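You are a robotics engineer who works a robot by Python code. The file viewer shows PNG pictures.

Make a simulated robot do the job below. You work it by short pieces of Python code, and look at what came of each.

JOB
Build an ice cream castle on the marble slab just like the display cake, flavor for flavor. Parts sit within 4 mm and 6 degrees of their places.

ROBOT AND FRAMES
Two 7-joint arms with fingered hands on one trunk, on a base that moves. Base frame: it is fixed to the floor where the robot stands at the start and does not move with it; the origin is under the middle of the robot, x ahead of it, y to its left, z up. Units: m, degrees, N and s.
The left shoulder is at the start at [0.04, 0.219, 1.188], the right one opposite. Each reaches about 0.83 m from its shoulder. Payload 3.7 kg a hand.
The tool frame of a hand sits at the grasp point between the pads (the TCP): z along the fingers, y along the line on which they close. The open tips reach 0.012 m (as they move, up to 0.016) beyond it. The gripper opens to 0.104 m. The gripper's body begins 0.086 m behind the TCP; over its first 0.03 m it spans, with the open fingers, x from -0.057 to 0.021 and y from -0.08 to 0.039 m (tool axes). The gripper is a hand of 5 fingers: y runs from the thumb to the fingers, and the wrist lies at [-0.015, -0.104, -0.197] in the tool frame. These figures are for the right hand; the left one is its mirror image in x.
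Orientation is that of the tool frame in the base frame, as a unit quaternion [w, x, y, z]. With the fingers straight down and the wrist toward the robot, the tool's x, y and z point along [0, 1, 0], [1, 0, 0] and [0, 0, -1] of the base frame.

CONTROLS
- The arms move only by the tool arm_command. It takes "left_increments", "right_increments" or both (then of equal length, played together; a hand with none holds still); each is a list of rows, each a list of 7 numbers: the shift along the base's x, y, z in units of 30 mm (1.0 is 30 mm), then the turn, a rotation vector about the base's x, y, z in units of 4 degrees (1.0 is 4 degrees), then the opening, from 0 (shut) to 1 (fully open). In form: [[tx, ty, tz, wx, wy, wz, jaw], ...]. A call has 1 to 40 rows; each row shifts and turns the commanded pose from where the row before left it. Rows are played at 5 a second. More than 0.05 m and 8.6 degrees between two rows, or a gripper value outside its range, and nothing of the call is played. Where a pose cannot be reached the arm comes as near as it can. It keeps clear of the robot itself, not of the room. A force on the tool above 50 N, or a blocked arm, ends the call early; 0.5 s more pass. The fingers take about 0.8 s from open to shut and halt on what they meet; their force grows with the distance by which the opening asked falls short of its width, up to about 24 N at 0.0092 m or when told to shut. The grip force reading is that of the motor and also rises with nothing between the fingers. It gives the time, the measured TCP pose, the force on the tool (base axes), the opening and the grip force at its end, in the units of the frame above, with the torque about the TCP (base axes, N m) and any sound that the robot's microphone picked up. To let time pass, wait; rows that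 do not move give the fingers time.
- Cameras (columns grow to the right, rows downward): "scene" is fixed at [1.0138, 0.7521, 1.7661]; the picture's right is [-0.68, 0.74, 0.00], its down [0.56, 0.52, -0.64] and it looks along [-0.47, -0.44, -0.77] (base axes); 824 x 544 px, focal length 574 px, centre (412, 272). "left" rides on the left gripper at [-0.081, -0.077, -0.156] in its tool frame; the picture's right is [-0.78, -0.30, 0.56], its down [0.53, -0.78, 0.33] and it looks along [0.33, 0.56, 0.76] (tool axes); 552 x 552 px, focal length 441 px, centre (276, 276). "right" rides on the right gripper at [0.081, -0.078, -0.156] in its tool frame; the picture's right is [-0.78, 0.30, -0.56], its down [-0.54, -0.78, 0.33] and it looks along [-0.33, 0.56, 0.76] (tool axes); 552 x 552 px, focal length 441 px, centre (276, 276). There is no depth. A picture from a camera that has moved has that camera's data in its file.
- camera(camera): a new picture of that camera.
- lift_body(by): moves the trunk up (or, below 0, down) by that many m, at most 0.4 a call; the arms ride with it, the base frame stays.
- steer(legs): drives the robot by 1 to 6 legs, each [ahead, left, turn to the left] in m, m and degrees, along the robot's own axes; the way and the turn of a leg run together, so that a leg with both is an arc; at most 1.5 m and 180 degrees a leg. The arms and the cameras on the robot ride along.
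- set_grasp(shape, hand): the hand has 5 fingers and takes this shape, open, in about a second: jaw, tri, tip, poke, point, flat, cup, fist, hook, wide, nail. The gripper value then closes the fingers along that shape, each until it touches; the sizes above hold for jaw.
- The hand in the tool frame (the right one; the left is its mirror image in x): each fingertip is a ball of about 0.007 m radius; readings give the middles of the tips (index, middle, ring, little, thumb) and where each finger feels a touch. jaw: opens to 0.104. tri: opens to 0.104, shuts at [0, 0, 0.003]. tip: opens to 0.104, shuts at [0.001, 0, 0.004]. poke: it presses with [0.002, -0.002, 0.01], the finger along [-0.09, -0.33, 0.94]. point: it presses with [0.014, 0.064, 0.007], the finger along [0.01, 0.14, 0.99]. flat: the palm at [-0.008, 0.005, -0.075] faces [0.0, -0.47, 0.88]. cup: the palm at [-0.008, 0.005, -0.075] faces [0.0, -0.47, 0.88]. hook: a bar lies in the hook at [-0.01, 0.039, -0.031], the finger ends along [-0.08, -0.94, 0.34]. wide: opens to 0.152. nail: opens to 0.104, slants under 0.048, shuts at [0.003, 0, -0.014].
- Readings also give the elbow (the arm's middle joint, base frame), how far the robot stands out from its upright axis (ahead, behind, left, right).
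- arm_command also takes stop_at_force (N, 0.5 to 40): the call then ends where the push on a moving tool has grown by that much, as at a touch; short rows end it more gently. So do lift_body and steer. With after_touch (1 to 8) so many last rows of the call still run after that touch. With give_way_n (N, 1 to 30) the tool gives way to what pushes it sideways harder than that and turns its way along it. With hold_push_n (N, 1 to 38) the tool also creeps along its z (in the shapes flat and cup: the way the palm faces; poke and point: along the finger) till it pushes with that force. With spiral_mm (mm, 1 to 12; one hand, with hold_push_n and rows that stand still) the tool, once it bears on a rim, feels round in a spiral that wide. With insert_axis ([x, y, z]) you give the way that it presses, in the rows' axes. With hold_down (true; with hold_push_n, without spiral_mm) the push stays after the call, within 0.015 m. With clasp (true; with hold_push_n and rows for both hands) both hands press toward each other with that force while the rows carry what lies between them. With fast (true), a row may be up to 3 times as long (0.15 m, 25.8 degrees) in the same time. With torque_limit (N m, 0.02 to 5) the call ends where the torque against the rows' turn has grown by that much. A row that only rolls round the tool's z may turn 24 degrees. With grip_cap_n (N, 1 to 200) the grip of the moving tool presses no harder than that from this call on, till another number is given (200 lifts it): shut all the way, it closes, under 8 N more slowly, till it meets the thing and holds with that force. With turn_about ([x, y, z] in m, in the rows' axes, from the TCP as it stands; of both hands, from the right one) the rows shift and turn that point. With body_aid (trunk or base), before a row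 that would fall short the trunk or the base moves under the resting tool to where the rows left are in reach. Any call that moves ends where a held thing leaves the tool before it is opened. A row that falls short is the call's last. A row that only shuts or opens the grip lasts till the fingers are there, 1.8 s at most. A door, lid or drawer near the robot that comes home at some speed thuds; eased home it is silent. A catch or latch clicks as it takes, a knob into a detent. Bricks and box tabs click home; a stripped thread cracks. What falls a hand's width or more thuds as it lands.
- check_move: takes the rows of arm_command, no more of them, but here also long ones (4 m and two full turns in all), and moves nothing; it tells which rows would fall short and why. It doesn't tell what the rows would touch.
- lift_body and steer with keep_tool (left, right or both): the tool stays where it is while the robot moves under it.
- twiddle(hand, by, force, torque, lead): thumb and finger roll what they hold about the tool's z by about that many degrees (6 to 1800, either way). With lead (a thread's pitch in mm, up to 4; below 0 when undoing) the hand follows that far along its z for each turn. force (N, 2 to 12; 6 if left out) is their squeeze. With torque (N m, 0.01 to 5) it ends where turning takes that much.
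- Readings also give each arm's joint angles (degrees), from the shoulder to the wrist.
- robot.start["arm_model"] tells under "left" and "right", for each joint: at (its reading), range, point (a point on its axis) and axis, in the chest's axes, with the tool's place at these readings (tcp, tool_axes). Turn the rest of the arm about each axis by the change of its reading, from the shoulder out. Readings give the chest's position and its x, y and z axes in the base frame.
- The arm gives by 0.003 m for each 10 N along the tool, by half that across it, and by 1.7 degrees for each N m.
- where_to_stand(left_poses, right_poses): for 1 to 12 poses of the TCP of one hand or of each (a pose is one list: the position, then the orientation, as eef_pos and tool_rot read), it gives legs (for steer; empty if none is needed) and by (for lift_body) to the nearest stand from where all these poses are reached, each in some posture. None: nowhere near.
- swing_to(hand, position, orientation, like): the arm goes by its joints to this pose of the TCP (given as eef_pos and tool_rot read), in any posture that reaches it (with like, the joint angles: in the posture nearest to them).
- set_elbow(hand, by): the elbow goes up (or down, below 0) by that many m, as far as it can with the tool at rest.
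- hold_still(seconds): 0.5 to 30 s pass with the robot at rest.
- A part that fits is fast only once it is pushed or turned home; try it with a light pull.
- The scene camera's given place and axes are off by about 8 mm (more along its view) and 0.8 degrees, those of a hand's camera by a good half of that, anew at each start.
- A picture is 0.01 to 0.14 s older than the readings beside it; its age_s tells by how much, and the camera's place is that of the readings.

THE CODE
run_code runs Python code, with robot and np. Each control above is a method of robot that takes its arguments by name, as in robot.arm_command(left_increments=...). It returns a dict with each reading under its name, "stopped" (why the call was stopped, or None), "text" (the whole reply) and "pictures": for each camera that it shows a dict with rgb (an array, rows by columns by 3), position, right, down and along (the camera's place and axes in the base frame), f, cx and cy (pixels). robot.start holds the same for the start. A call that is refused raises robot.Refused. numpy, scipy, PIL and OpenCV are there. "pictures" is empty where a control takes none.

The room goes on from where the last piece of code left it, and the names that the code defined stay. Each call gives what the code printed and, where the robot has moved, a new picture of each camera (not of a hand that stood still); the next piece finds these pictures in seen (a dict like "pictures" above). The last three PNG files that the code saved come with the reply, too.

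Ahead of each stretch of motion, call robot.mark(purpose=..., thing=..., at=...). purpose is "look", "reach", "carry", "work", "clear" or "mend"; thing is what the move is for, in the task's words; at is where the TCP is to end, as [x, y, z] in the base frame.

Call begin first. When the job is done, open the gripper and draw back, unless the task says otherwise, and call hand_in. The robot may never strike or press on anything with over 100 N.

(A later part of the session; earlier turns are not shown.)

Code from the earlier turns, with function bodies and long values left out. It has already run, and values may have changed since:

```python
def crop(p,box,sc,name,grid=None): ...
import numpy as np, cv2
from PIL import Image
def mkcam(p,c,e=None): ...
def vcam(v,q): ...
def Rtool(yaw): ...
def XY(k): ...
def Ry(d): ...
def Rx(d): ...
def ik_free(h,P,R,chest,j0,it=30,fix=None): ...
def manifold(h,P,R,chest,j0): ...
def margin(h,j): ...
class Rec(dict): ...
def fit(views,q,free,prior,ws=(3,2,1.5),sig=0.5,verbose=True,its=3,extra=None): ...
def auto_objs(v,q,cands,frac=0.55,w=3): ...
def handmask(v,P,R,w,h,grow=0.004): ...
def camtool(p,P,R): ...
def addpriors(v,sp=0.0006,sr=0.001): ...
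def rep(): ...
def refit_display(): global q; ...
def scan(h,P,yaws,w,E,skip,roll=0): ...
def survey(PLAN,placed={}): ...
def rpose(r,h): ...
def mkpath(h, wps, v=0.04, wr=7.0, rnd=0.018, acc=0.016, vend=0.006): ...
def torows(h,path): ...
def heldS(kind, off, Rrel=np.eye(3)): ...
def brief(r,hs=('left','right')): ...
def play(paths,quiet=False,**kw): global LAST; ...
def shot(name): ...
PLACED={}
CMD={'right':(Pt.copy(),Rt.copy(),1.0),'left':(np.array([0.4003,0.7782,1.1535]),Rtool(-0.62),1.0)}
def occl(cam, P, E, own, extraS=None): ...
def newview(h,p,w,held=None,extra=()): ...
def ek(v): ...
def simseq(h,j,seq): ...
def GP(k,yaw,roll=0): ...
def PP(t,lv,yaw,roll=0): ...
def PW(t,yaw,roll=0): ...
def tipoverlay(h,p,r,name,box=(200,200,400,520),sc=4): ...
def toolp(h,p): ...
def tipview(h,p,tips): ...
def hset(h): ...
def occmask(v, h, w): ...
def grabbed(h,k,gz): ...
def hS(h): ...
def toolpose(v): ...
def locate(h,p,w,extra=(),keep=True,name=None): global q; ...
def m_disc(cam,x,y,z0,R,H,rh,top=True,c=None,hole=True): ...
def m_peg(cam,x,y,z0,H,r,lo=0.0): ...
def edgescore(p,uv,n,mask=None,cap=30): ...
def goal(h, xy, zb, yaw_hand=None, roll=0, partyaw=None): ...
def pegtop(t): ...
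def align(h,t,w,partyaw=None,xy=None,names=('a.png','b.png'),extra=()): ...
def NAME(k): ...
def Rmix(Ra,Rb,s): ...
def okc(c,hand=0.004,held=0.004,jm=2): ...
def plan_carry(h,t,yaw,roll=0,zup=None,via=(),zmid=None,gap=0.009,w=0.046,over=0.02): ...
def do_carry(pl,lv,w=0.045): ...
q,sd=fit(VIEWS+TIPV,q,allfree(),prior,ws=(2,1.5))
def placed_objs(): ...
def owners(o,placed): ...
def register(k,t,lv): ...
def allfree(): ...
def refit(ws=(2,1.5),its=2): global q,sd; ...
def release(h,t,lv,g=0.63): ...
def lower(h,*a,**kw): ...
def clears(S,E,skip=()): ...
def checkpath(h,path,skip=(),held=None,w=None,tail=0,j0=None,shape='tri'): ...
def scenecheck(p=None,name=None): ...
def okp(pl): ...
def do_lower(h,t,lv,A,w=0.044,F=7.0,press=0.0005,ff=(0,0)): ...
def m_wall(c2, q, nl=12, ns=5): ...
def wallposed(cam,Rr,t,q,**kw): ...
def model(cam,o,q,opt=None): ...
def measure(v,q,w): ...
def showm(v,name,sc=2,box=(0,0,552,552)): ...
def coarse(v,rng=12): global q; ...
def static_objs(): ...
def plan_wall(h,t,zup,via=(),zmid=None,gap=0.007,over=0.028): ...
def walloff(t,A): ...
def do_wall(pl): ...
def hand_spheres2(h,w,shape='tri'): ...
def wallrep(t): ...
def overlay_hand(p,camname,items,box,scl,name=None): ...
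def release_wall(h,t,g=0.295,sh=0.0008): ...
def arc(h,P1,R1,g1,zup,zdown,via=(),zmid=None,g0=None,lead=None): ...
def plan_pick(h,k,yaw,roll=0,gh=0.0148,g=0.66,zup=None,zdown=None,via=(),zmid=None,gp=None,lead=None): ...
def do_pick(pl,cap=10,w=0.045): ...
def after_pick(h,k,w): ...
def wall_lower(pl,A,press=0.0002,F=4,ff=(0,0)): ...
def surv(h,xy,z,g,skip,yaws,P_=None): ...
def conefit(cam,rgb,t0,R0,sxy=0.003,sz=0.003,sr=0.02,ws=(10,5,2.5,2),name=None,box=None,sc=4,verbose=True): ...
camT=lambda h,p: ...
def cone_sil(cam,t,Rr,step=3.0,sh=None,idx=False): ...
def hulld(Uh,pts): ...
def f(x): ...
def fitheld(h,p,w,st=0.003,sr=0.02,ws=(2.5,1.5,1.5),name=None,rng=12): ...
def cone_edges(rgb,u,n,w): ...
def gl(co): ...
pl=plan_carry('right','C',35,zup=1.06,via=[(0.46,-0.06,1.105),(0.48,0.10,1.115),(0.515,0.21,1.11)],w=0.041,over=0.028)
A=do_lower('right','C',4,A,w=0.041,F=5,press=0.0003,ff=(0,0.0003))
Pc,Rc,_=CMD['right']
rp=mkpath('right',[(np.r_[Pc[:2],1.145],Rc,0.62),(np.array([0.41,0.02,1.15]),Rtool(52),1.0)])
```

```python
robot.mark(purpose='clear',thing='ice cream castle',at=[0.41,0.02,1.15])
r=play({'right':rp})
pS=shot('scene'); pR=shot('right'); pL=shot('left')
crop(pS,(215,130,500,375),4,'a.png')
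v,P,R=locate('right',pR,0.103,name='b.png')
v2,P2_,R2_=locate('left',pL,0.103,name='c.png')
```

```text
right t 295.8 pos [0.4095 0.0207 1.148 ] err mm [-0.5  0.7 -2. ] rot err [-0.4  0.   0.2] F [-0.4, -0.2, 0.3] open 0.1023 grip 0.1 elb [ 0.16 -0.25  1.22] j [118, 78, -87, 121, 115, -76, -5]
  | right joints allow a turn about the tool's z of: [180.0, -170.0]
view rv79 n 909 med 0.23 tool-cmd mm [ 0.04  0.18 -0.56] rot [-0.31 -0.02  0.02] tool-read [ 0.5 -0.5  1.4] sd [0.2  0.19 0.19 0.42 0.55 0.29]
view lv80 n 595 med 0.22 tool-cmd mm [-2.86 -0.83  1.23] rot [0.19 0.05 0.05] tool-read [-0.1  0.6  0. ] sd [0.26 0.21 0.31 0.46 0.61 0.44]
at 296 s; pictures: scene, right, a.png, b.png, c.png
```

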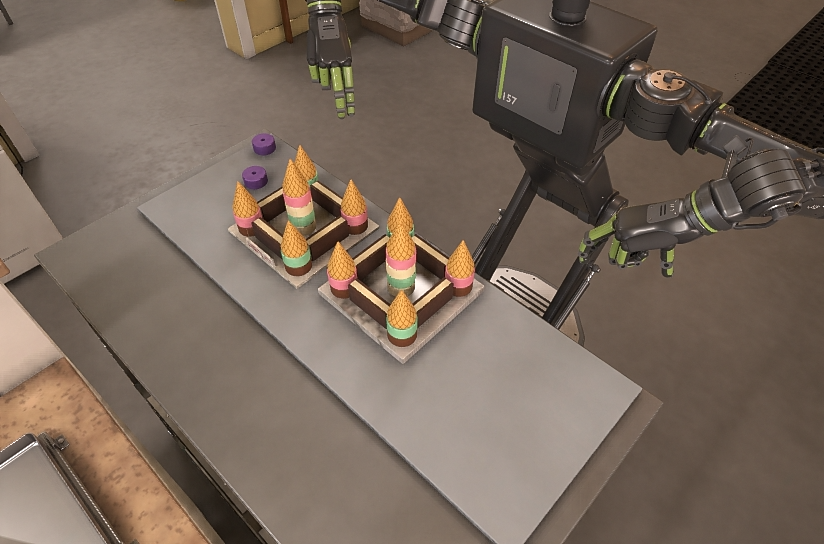

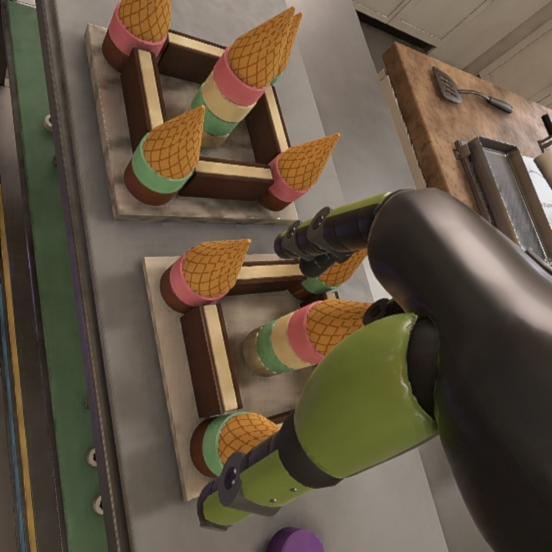

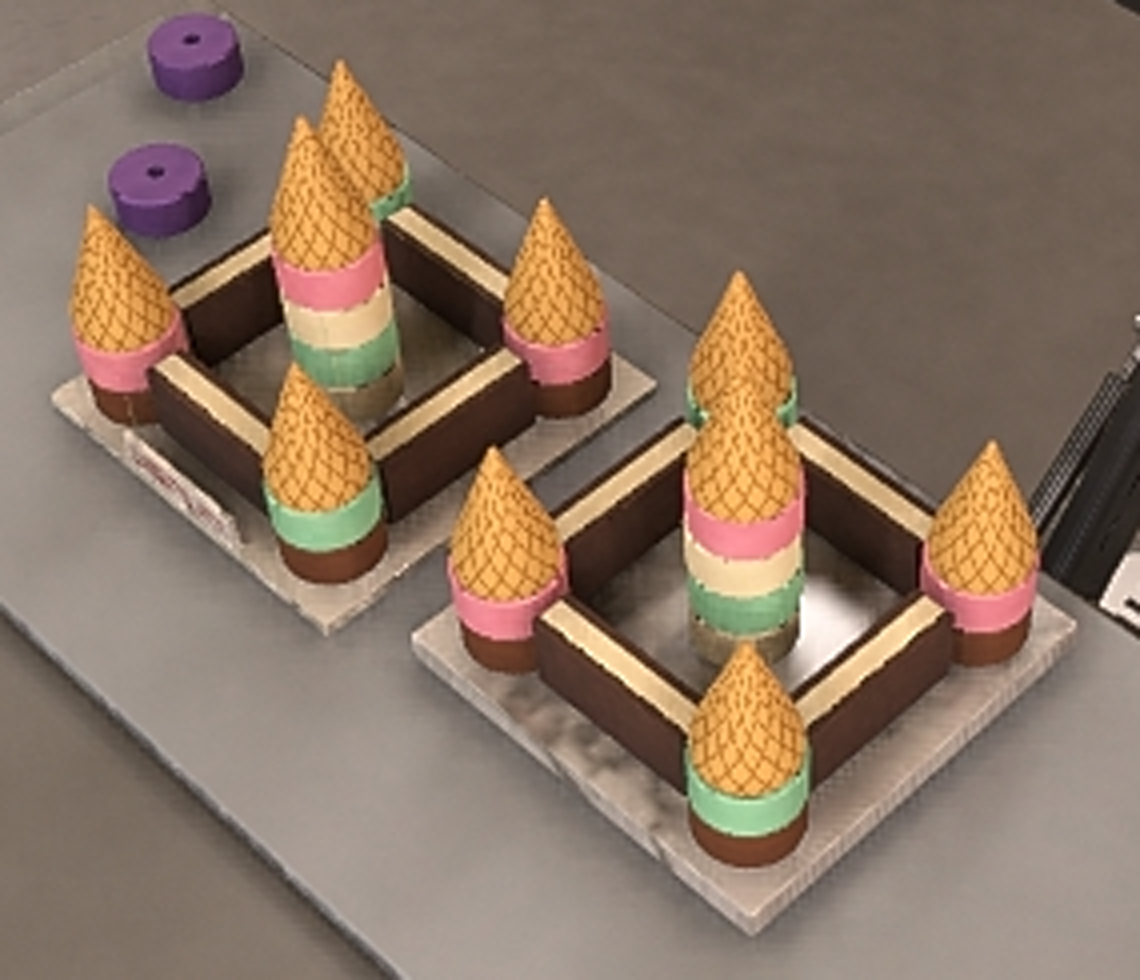

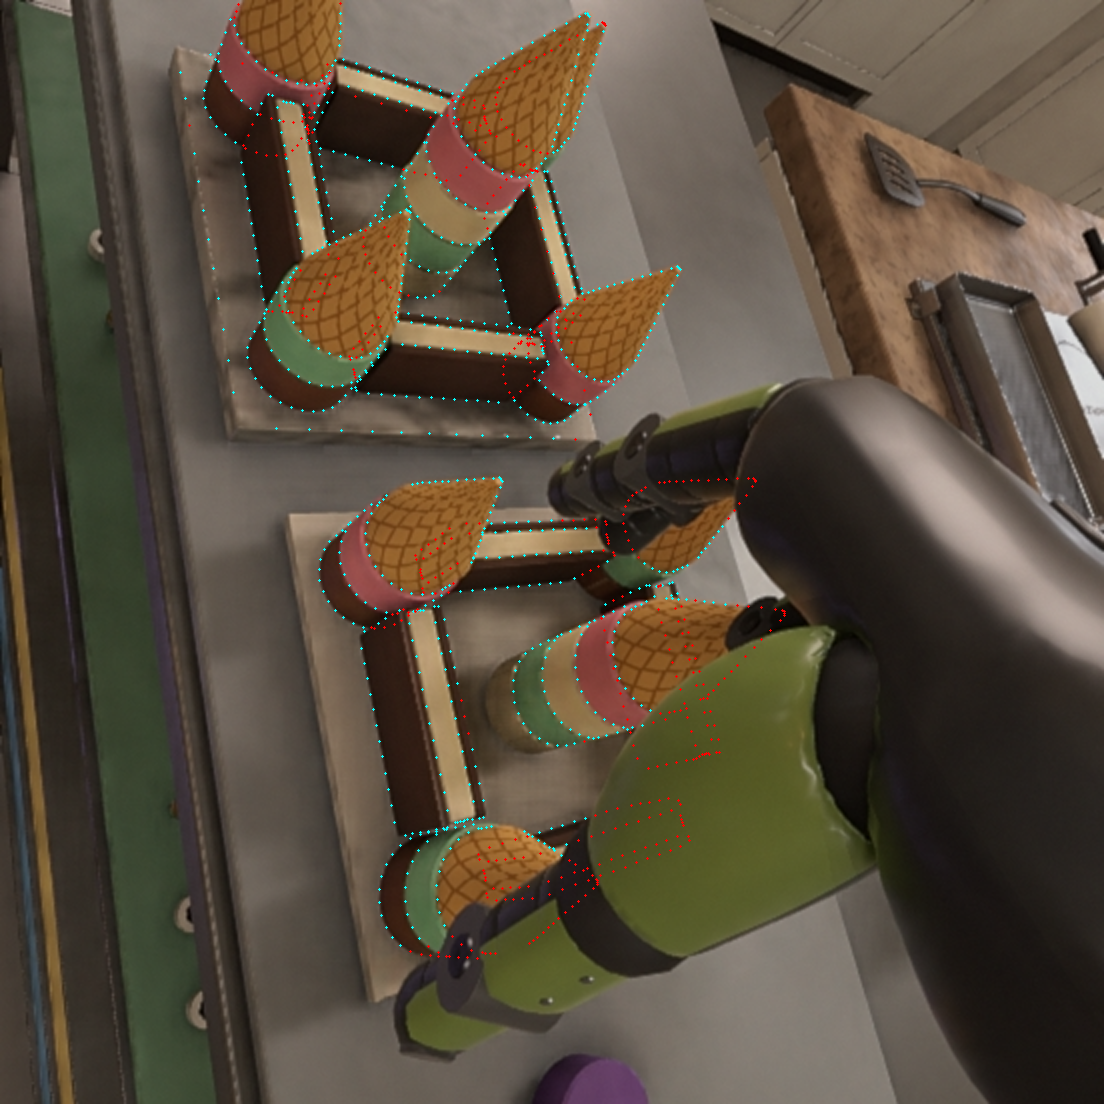

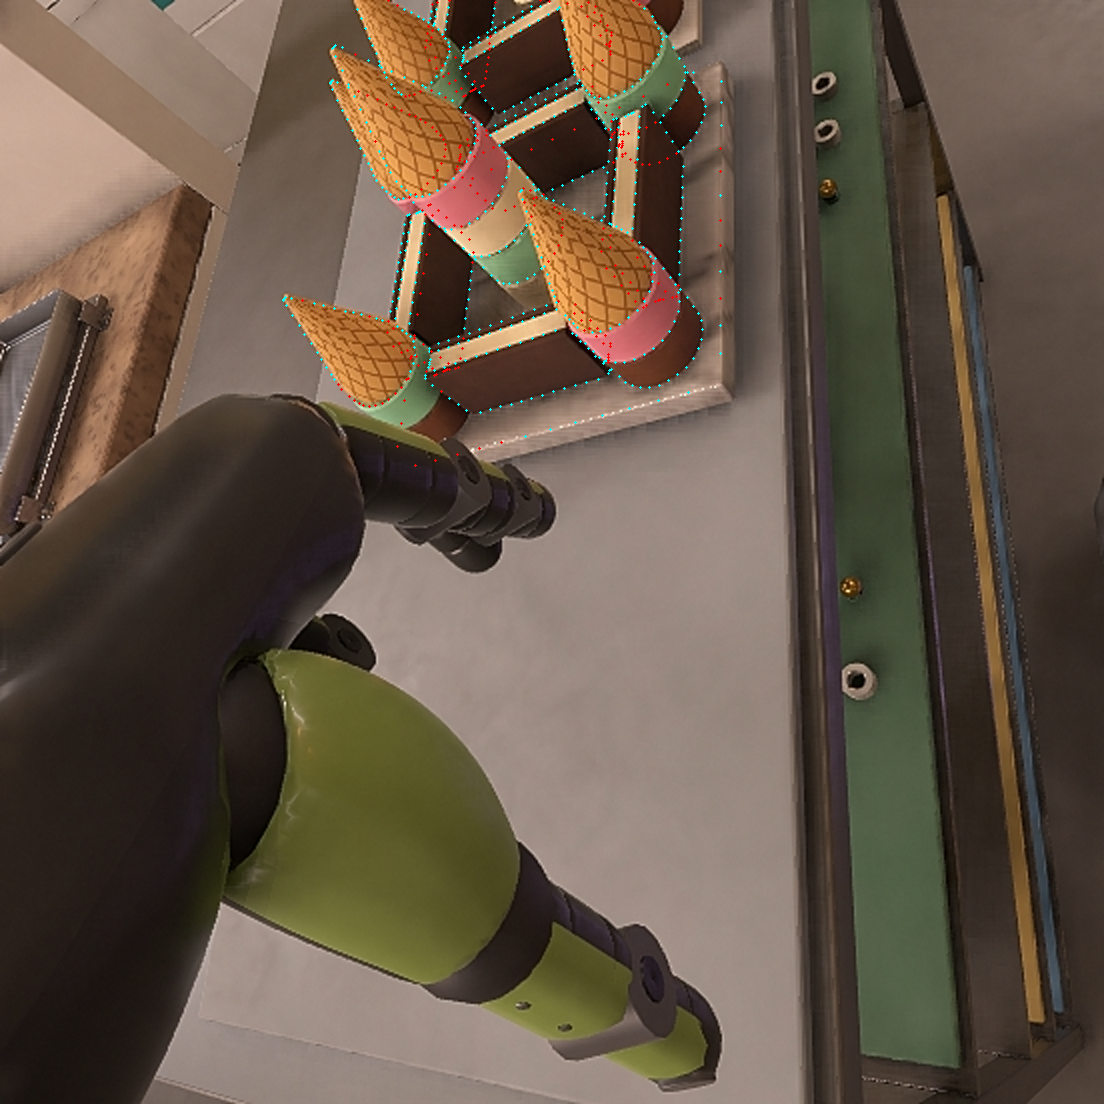

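```python
refit()
for k,(t_,lv) in PLACED.items():
    if k.startswith('wall'): continue
    n_=t_+str(lv); print(k,n_,np.round((np.array([q[n_+'.x'],q[n_+'.y']])-XY(t_))*1000,1),round(q[n_+'.z']*1000,1))
for t_ in 'LNFR': wallrep(t_)
cs=mkcam(pS,np.array([q['scene%d'%i] for i in range(6)]))
for nm,cw,rgb in(('scene',cs,pS['rgb']),('right',vcam(v,q),pR['rgb']),('left',vcam(v2,q),pL['rgb'])):
    for t_,lv in(('FL',2),('NL',2),('NR',2),('FR',2),('C',4)):
        X0=np.r_[XY(t_),q['zs']+lv*q['H']]
        try:
            tt,Rr=conefit(cw,rgb,X0,np.eye(3),sxy=0.002,sz=0.001,sr=0.03,ws=(2.5,2),verbose=False)
            print(nm,t_,np.round((tt-X0)*1000,1),'tilt',round(float(np.degrees(np.arccos(Rr[2,2]))),1))
        except Exception as e: print(nm,t_,'n/a')
a0=robot.start['pictures']['scene']['rgb']
Image.fromarray(np.hstack([crop(a0,(215,125,385,295),4,'a.png'),crop(pS,(215,125,385,295),4,'a.png')])).save('a.png')
```

```text
fit n 26135 med px 0.168
slab [ 0.5495  0.2998  0.9289 -0.0183  0.075   0.911 ] took 33.9
chocA NL0 [0.6 0.6] 0.0
chocC NR0 [0.4 0.1] 0.1
chocB FL0 [-0.1 -0.1] 0.1
vanA C0 [ 0.6 -0. ] 0.1
mintA C1 [-0.  -0.6] -0.1
mintB FL1 [0.8 0.1] 0.0
pinkB NL1 [0.8 0.3] 0.0
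chocD FR0 [-0.3  0.6] 0.0
mintC NR1 [0.3 0.5] 0.0
pinkA FR1 [0.2 0. ] 0.0
vanB C2 [ 0.3 -0.9] 0.0
pinkC C3 [-0.   0.2] 0.0
coneA FL2 [-0.2 -1. ] 0.0
coneC NR2 [ 0.1 -0.5] 0.0
coneE NL2 [0.6 0.3] 0.0
coneB FR2 [ 0.  -0.2] 0.0
coneD C4 [ 0.2 -0.4] 0.0
wall L along/across mm [ 2.22 -0.49] yaw -0.54
wall N along/across mm [1.29 0.02] yaw -0.89
wall F along/across mm [-0.33 -0.86] yaw 0.08
wall R along/across mm [ 0.82 -1.81] yaw 0.13
scene FL [1.1 0.2 0.3] tilt 1.4
scene NL [ 1.4  0.5 -0. ] tilt 0.1
scene NR [ 0.3  0.4 -0. ] tilt 0.8
scene FR [0.4 0.3 0.1] tilt 0.6
scene C [ 1.1  0.5 -0.1] tilt 0.2
right FL [-0.3 -1.2 -0.5] tilt 0.7
right NL [ 1.   0.5 -0.3] tilt 0.9
right NR [-1.1 -1.8  1.1] tilt 0.7
right FR [ 0.3  0.3 -0.9] tilt 1.2
right C [ 0.9 -0.   0.3] tilt 0.7
left FL [-1.8 -0.  -0. ] tilt 1.5
left NL [0.1 2.3 1.3] tilt 0.4
left NR [-0.8  1.5 -0.1] tilt 1.2
left FR [-1.1  1.  -0.2] tilt 1.1
left C [0.2 2.5 0.2] tilt 1.2
at 296 s; pictures: a.png
```

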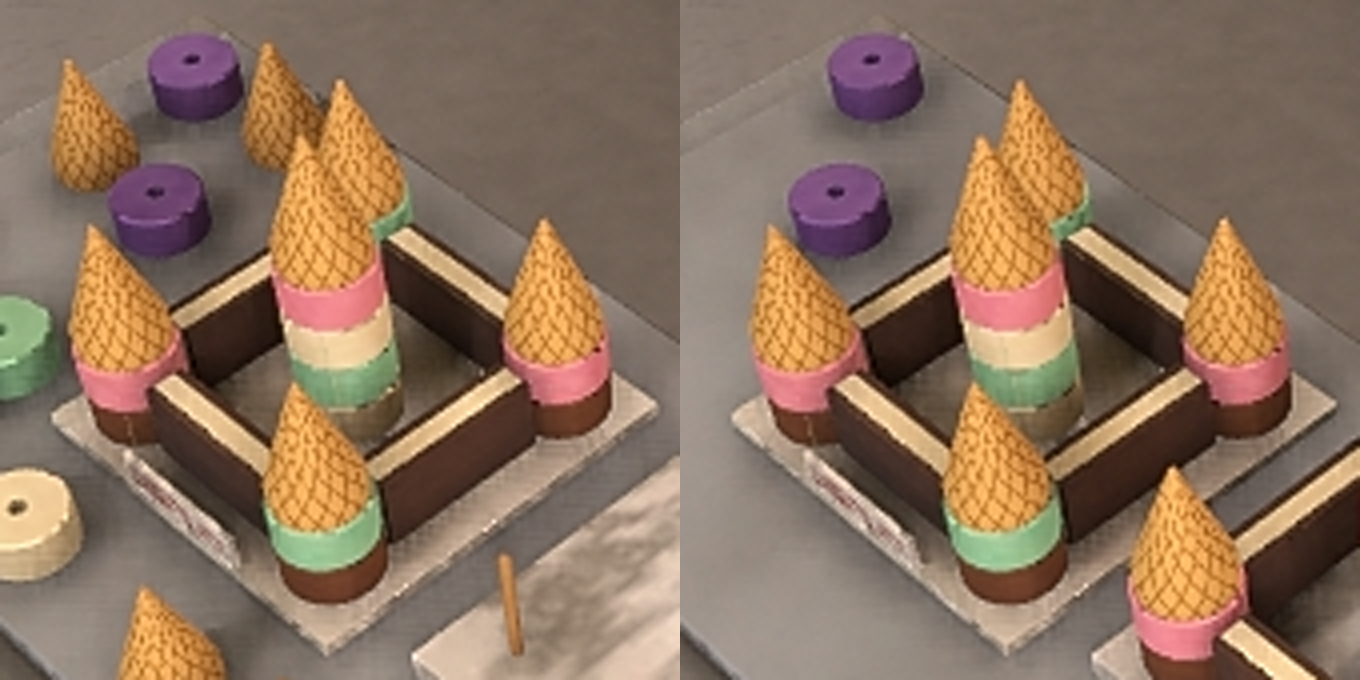

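Request:
hand_in()

```text
Handed in.
```

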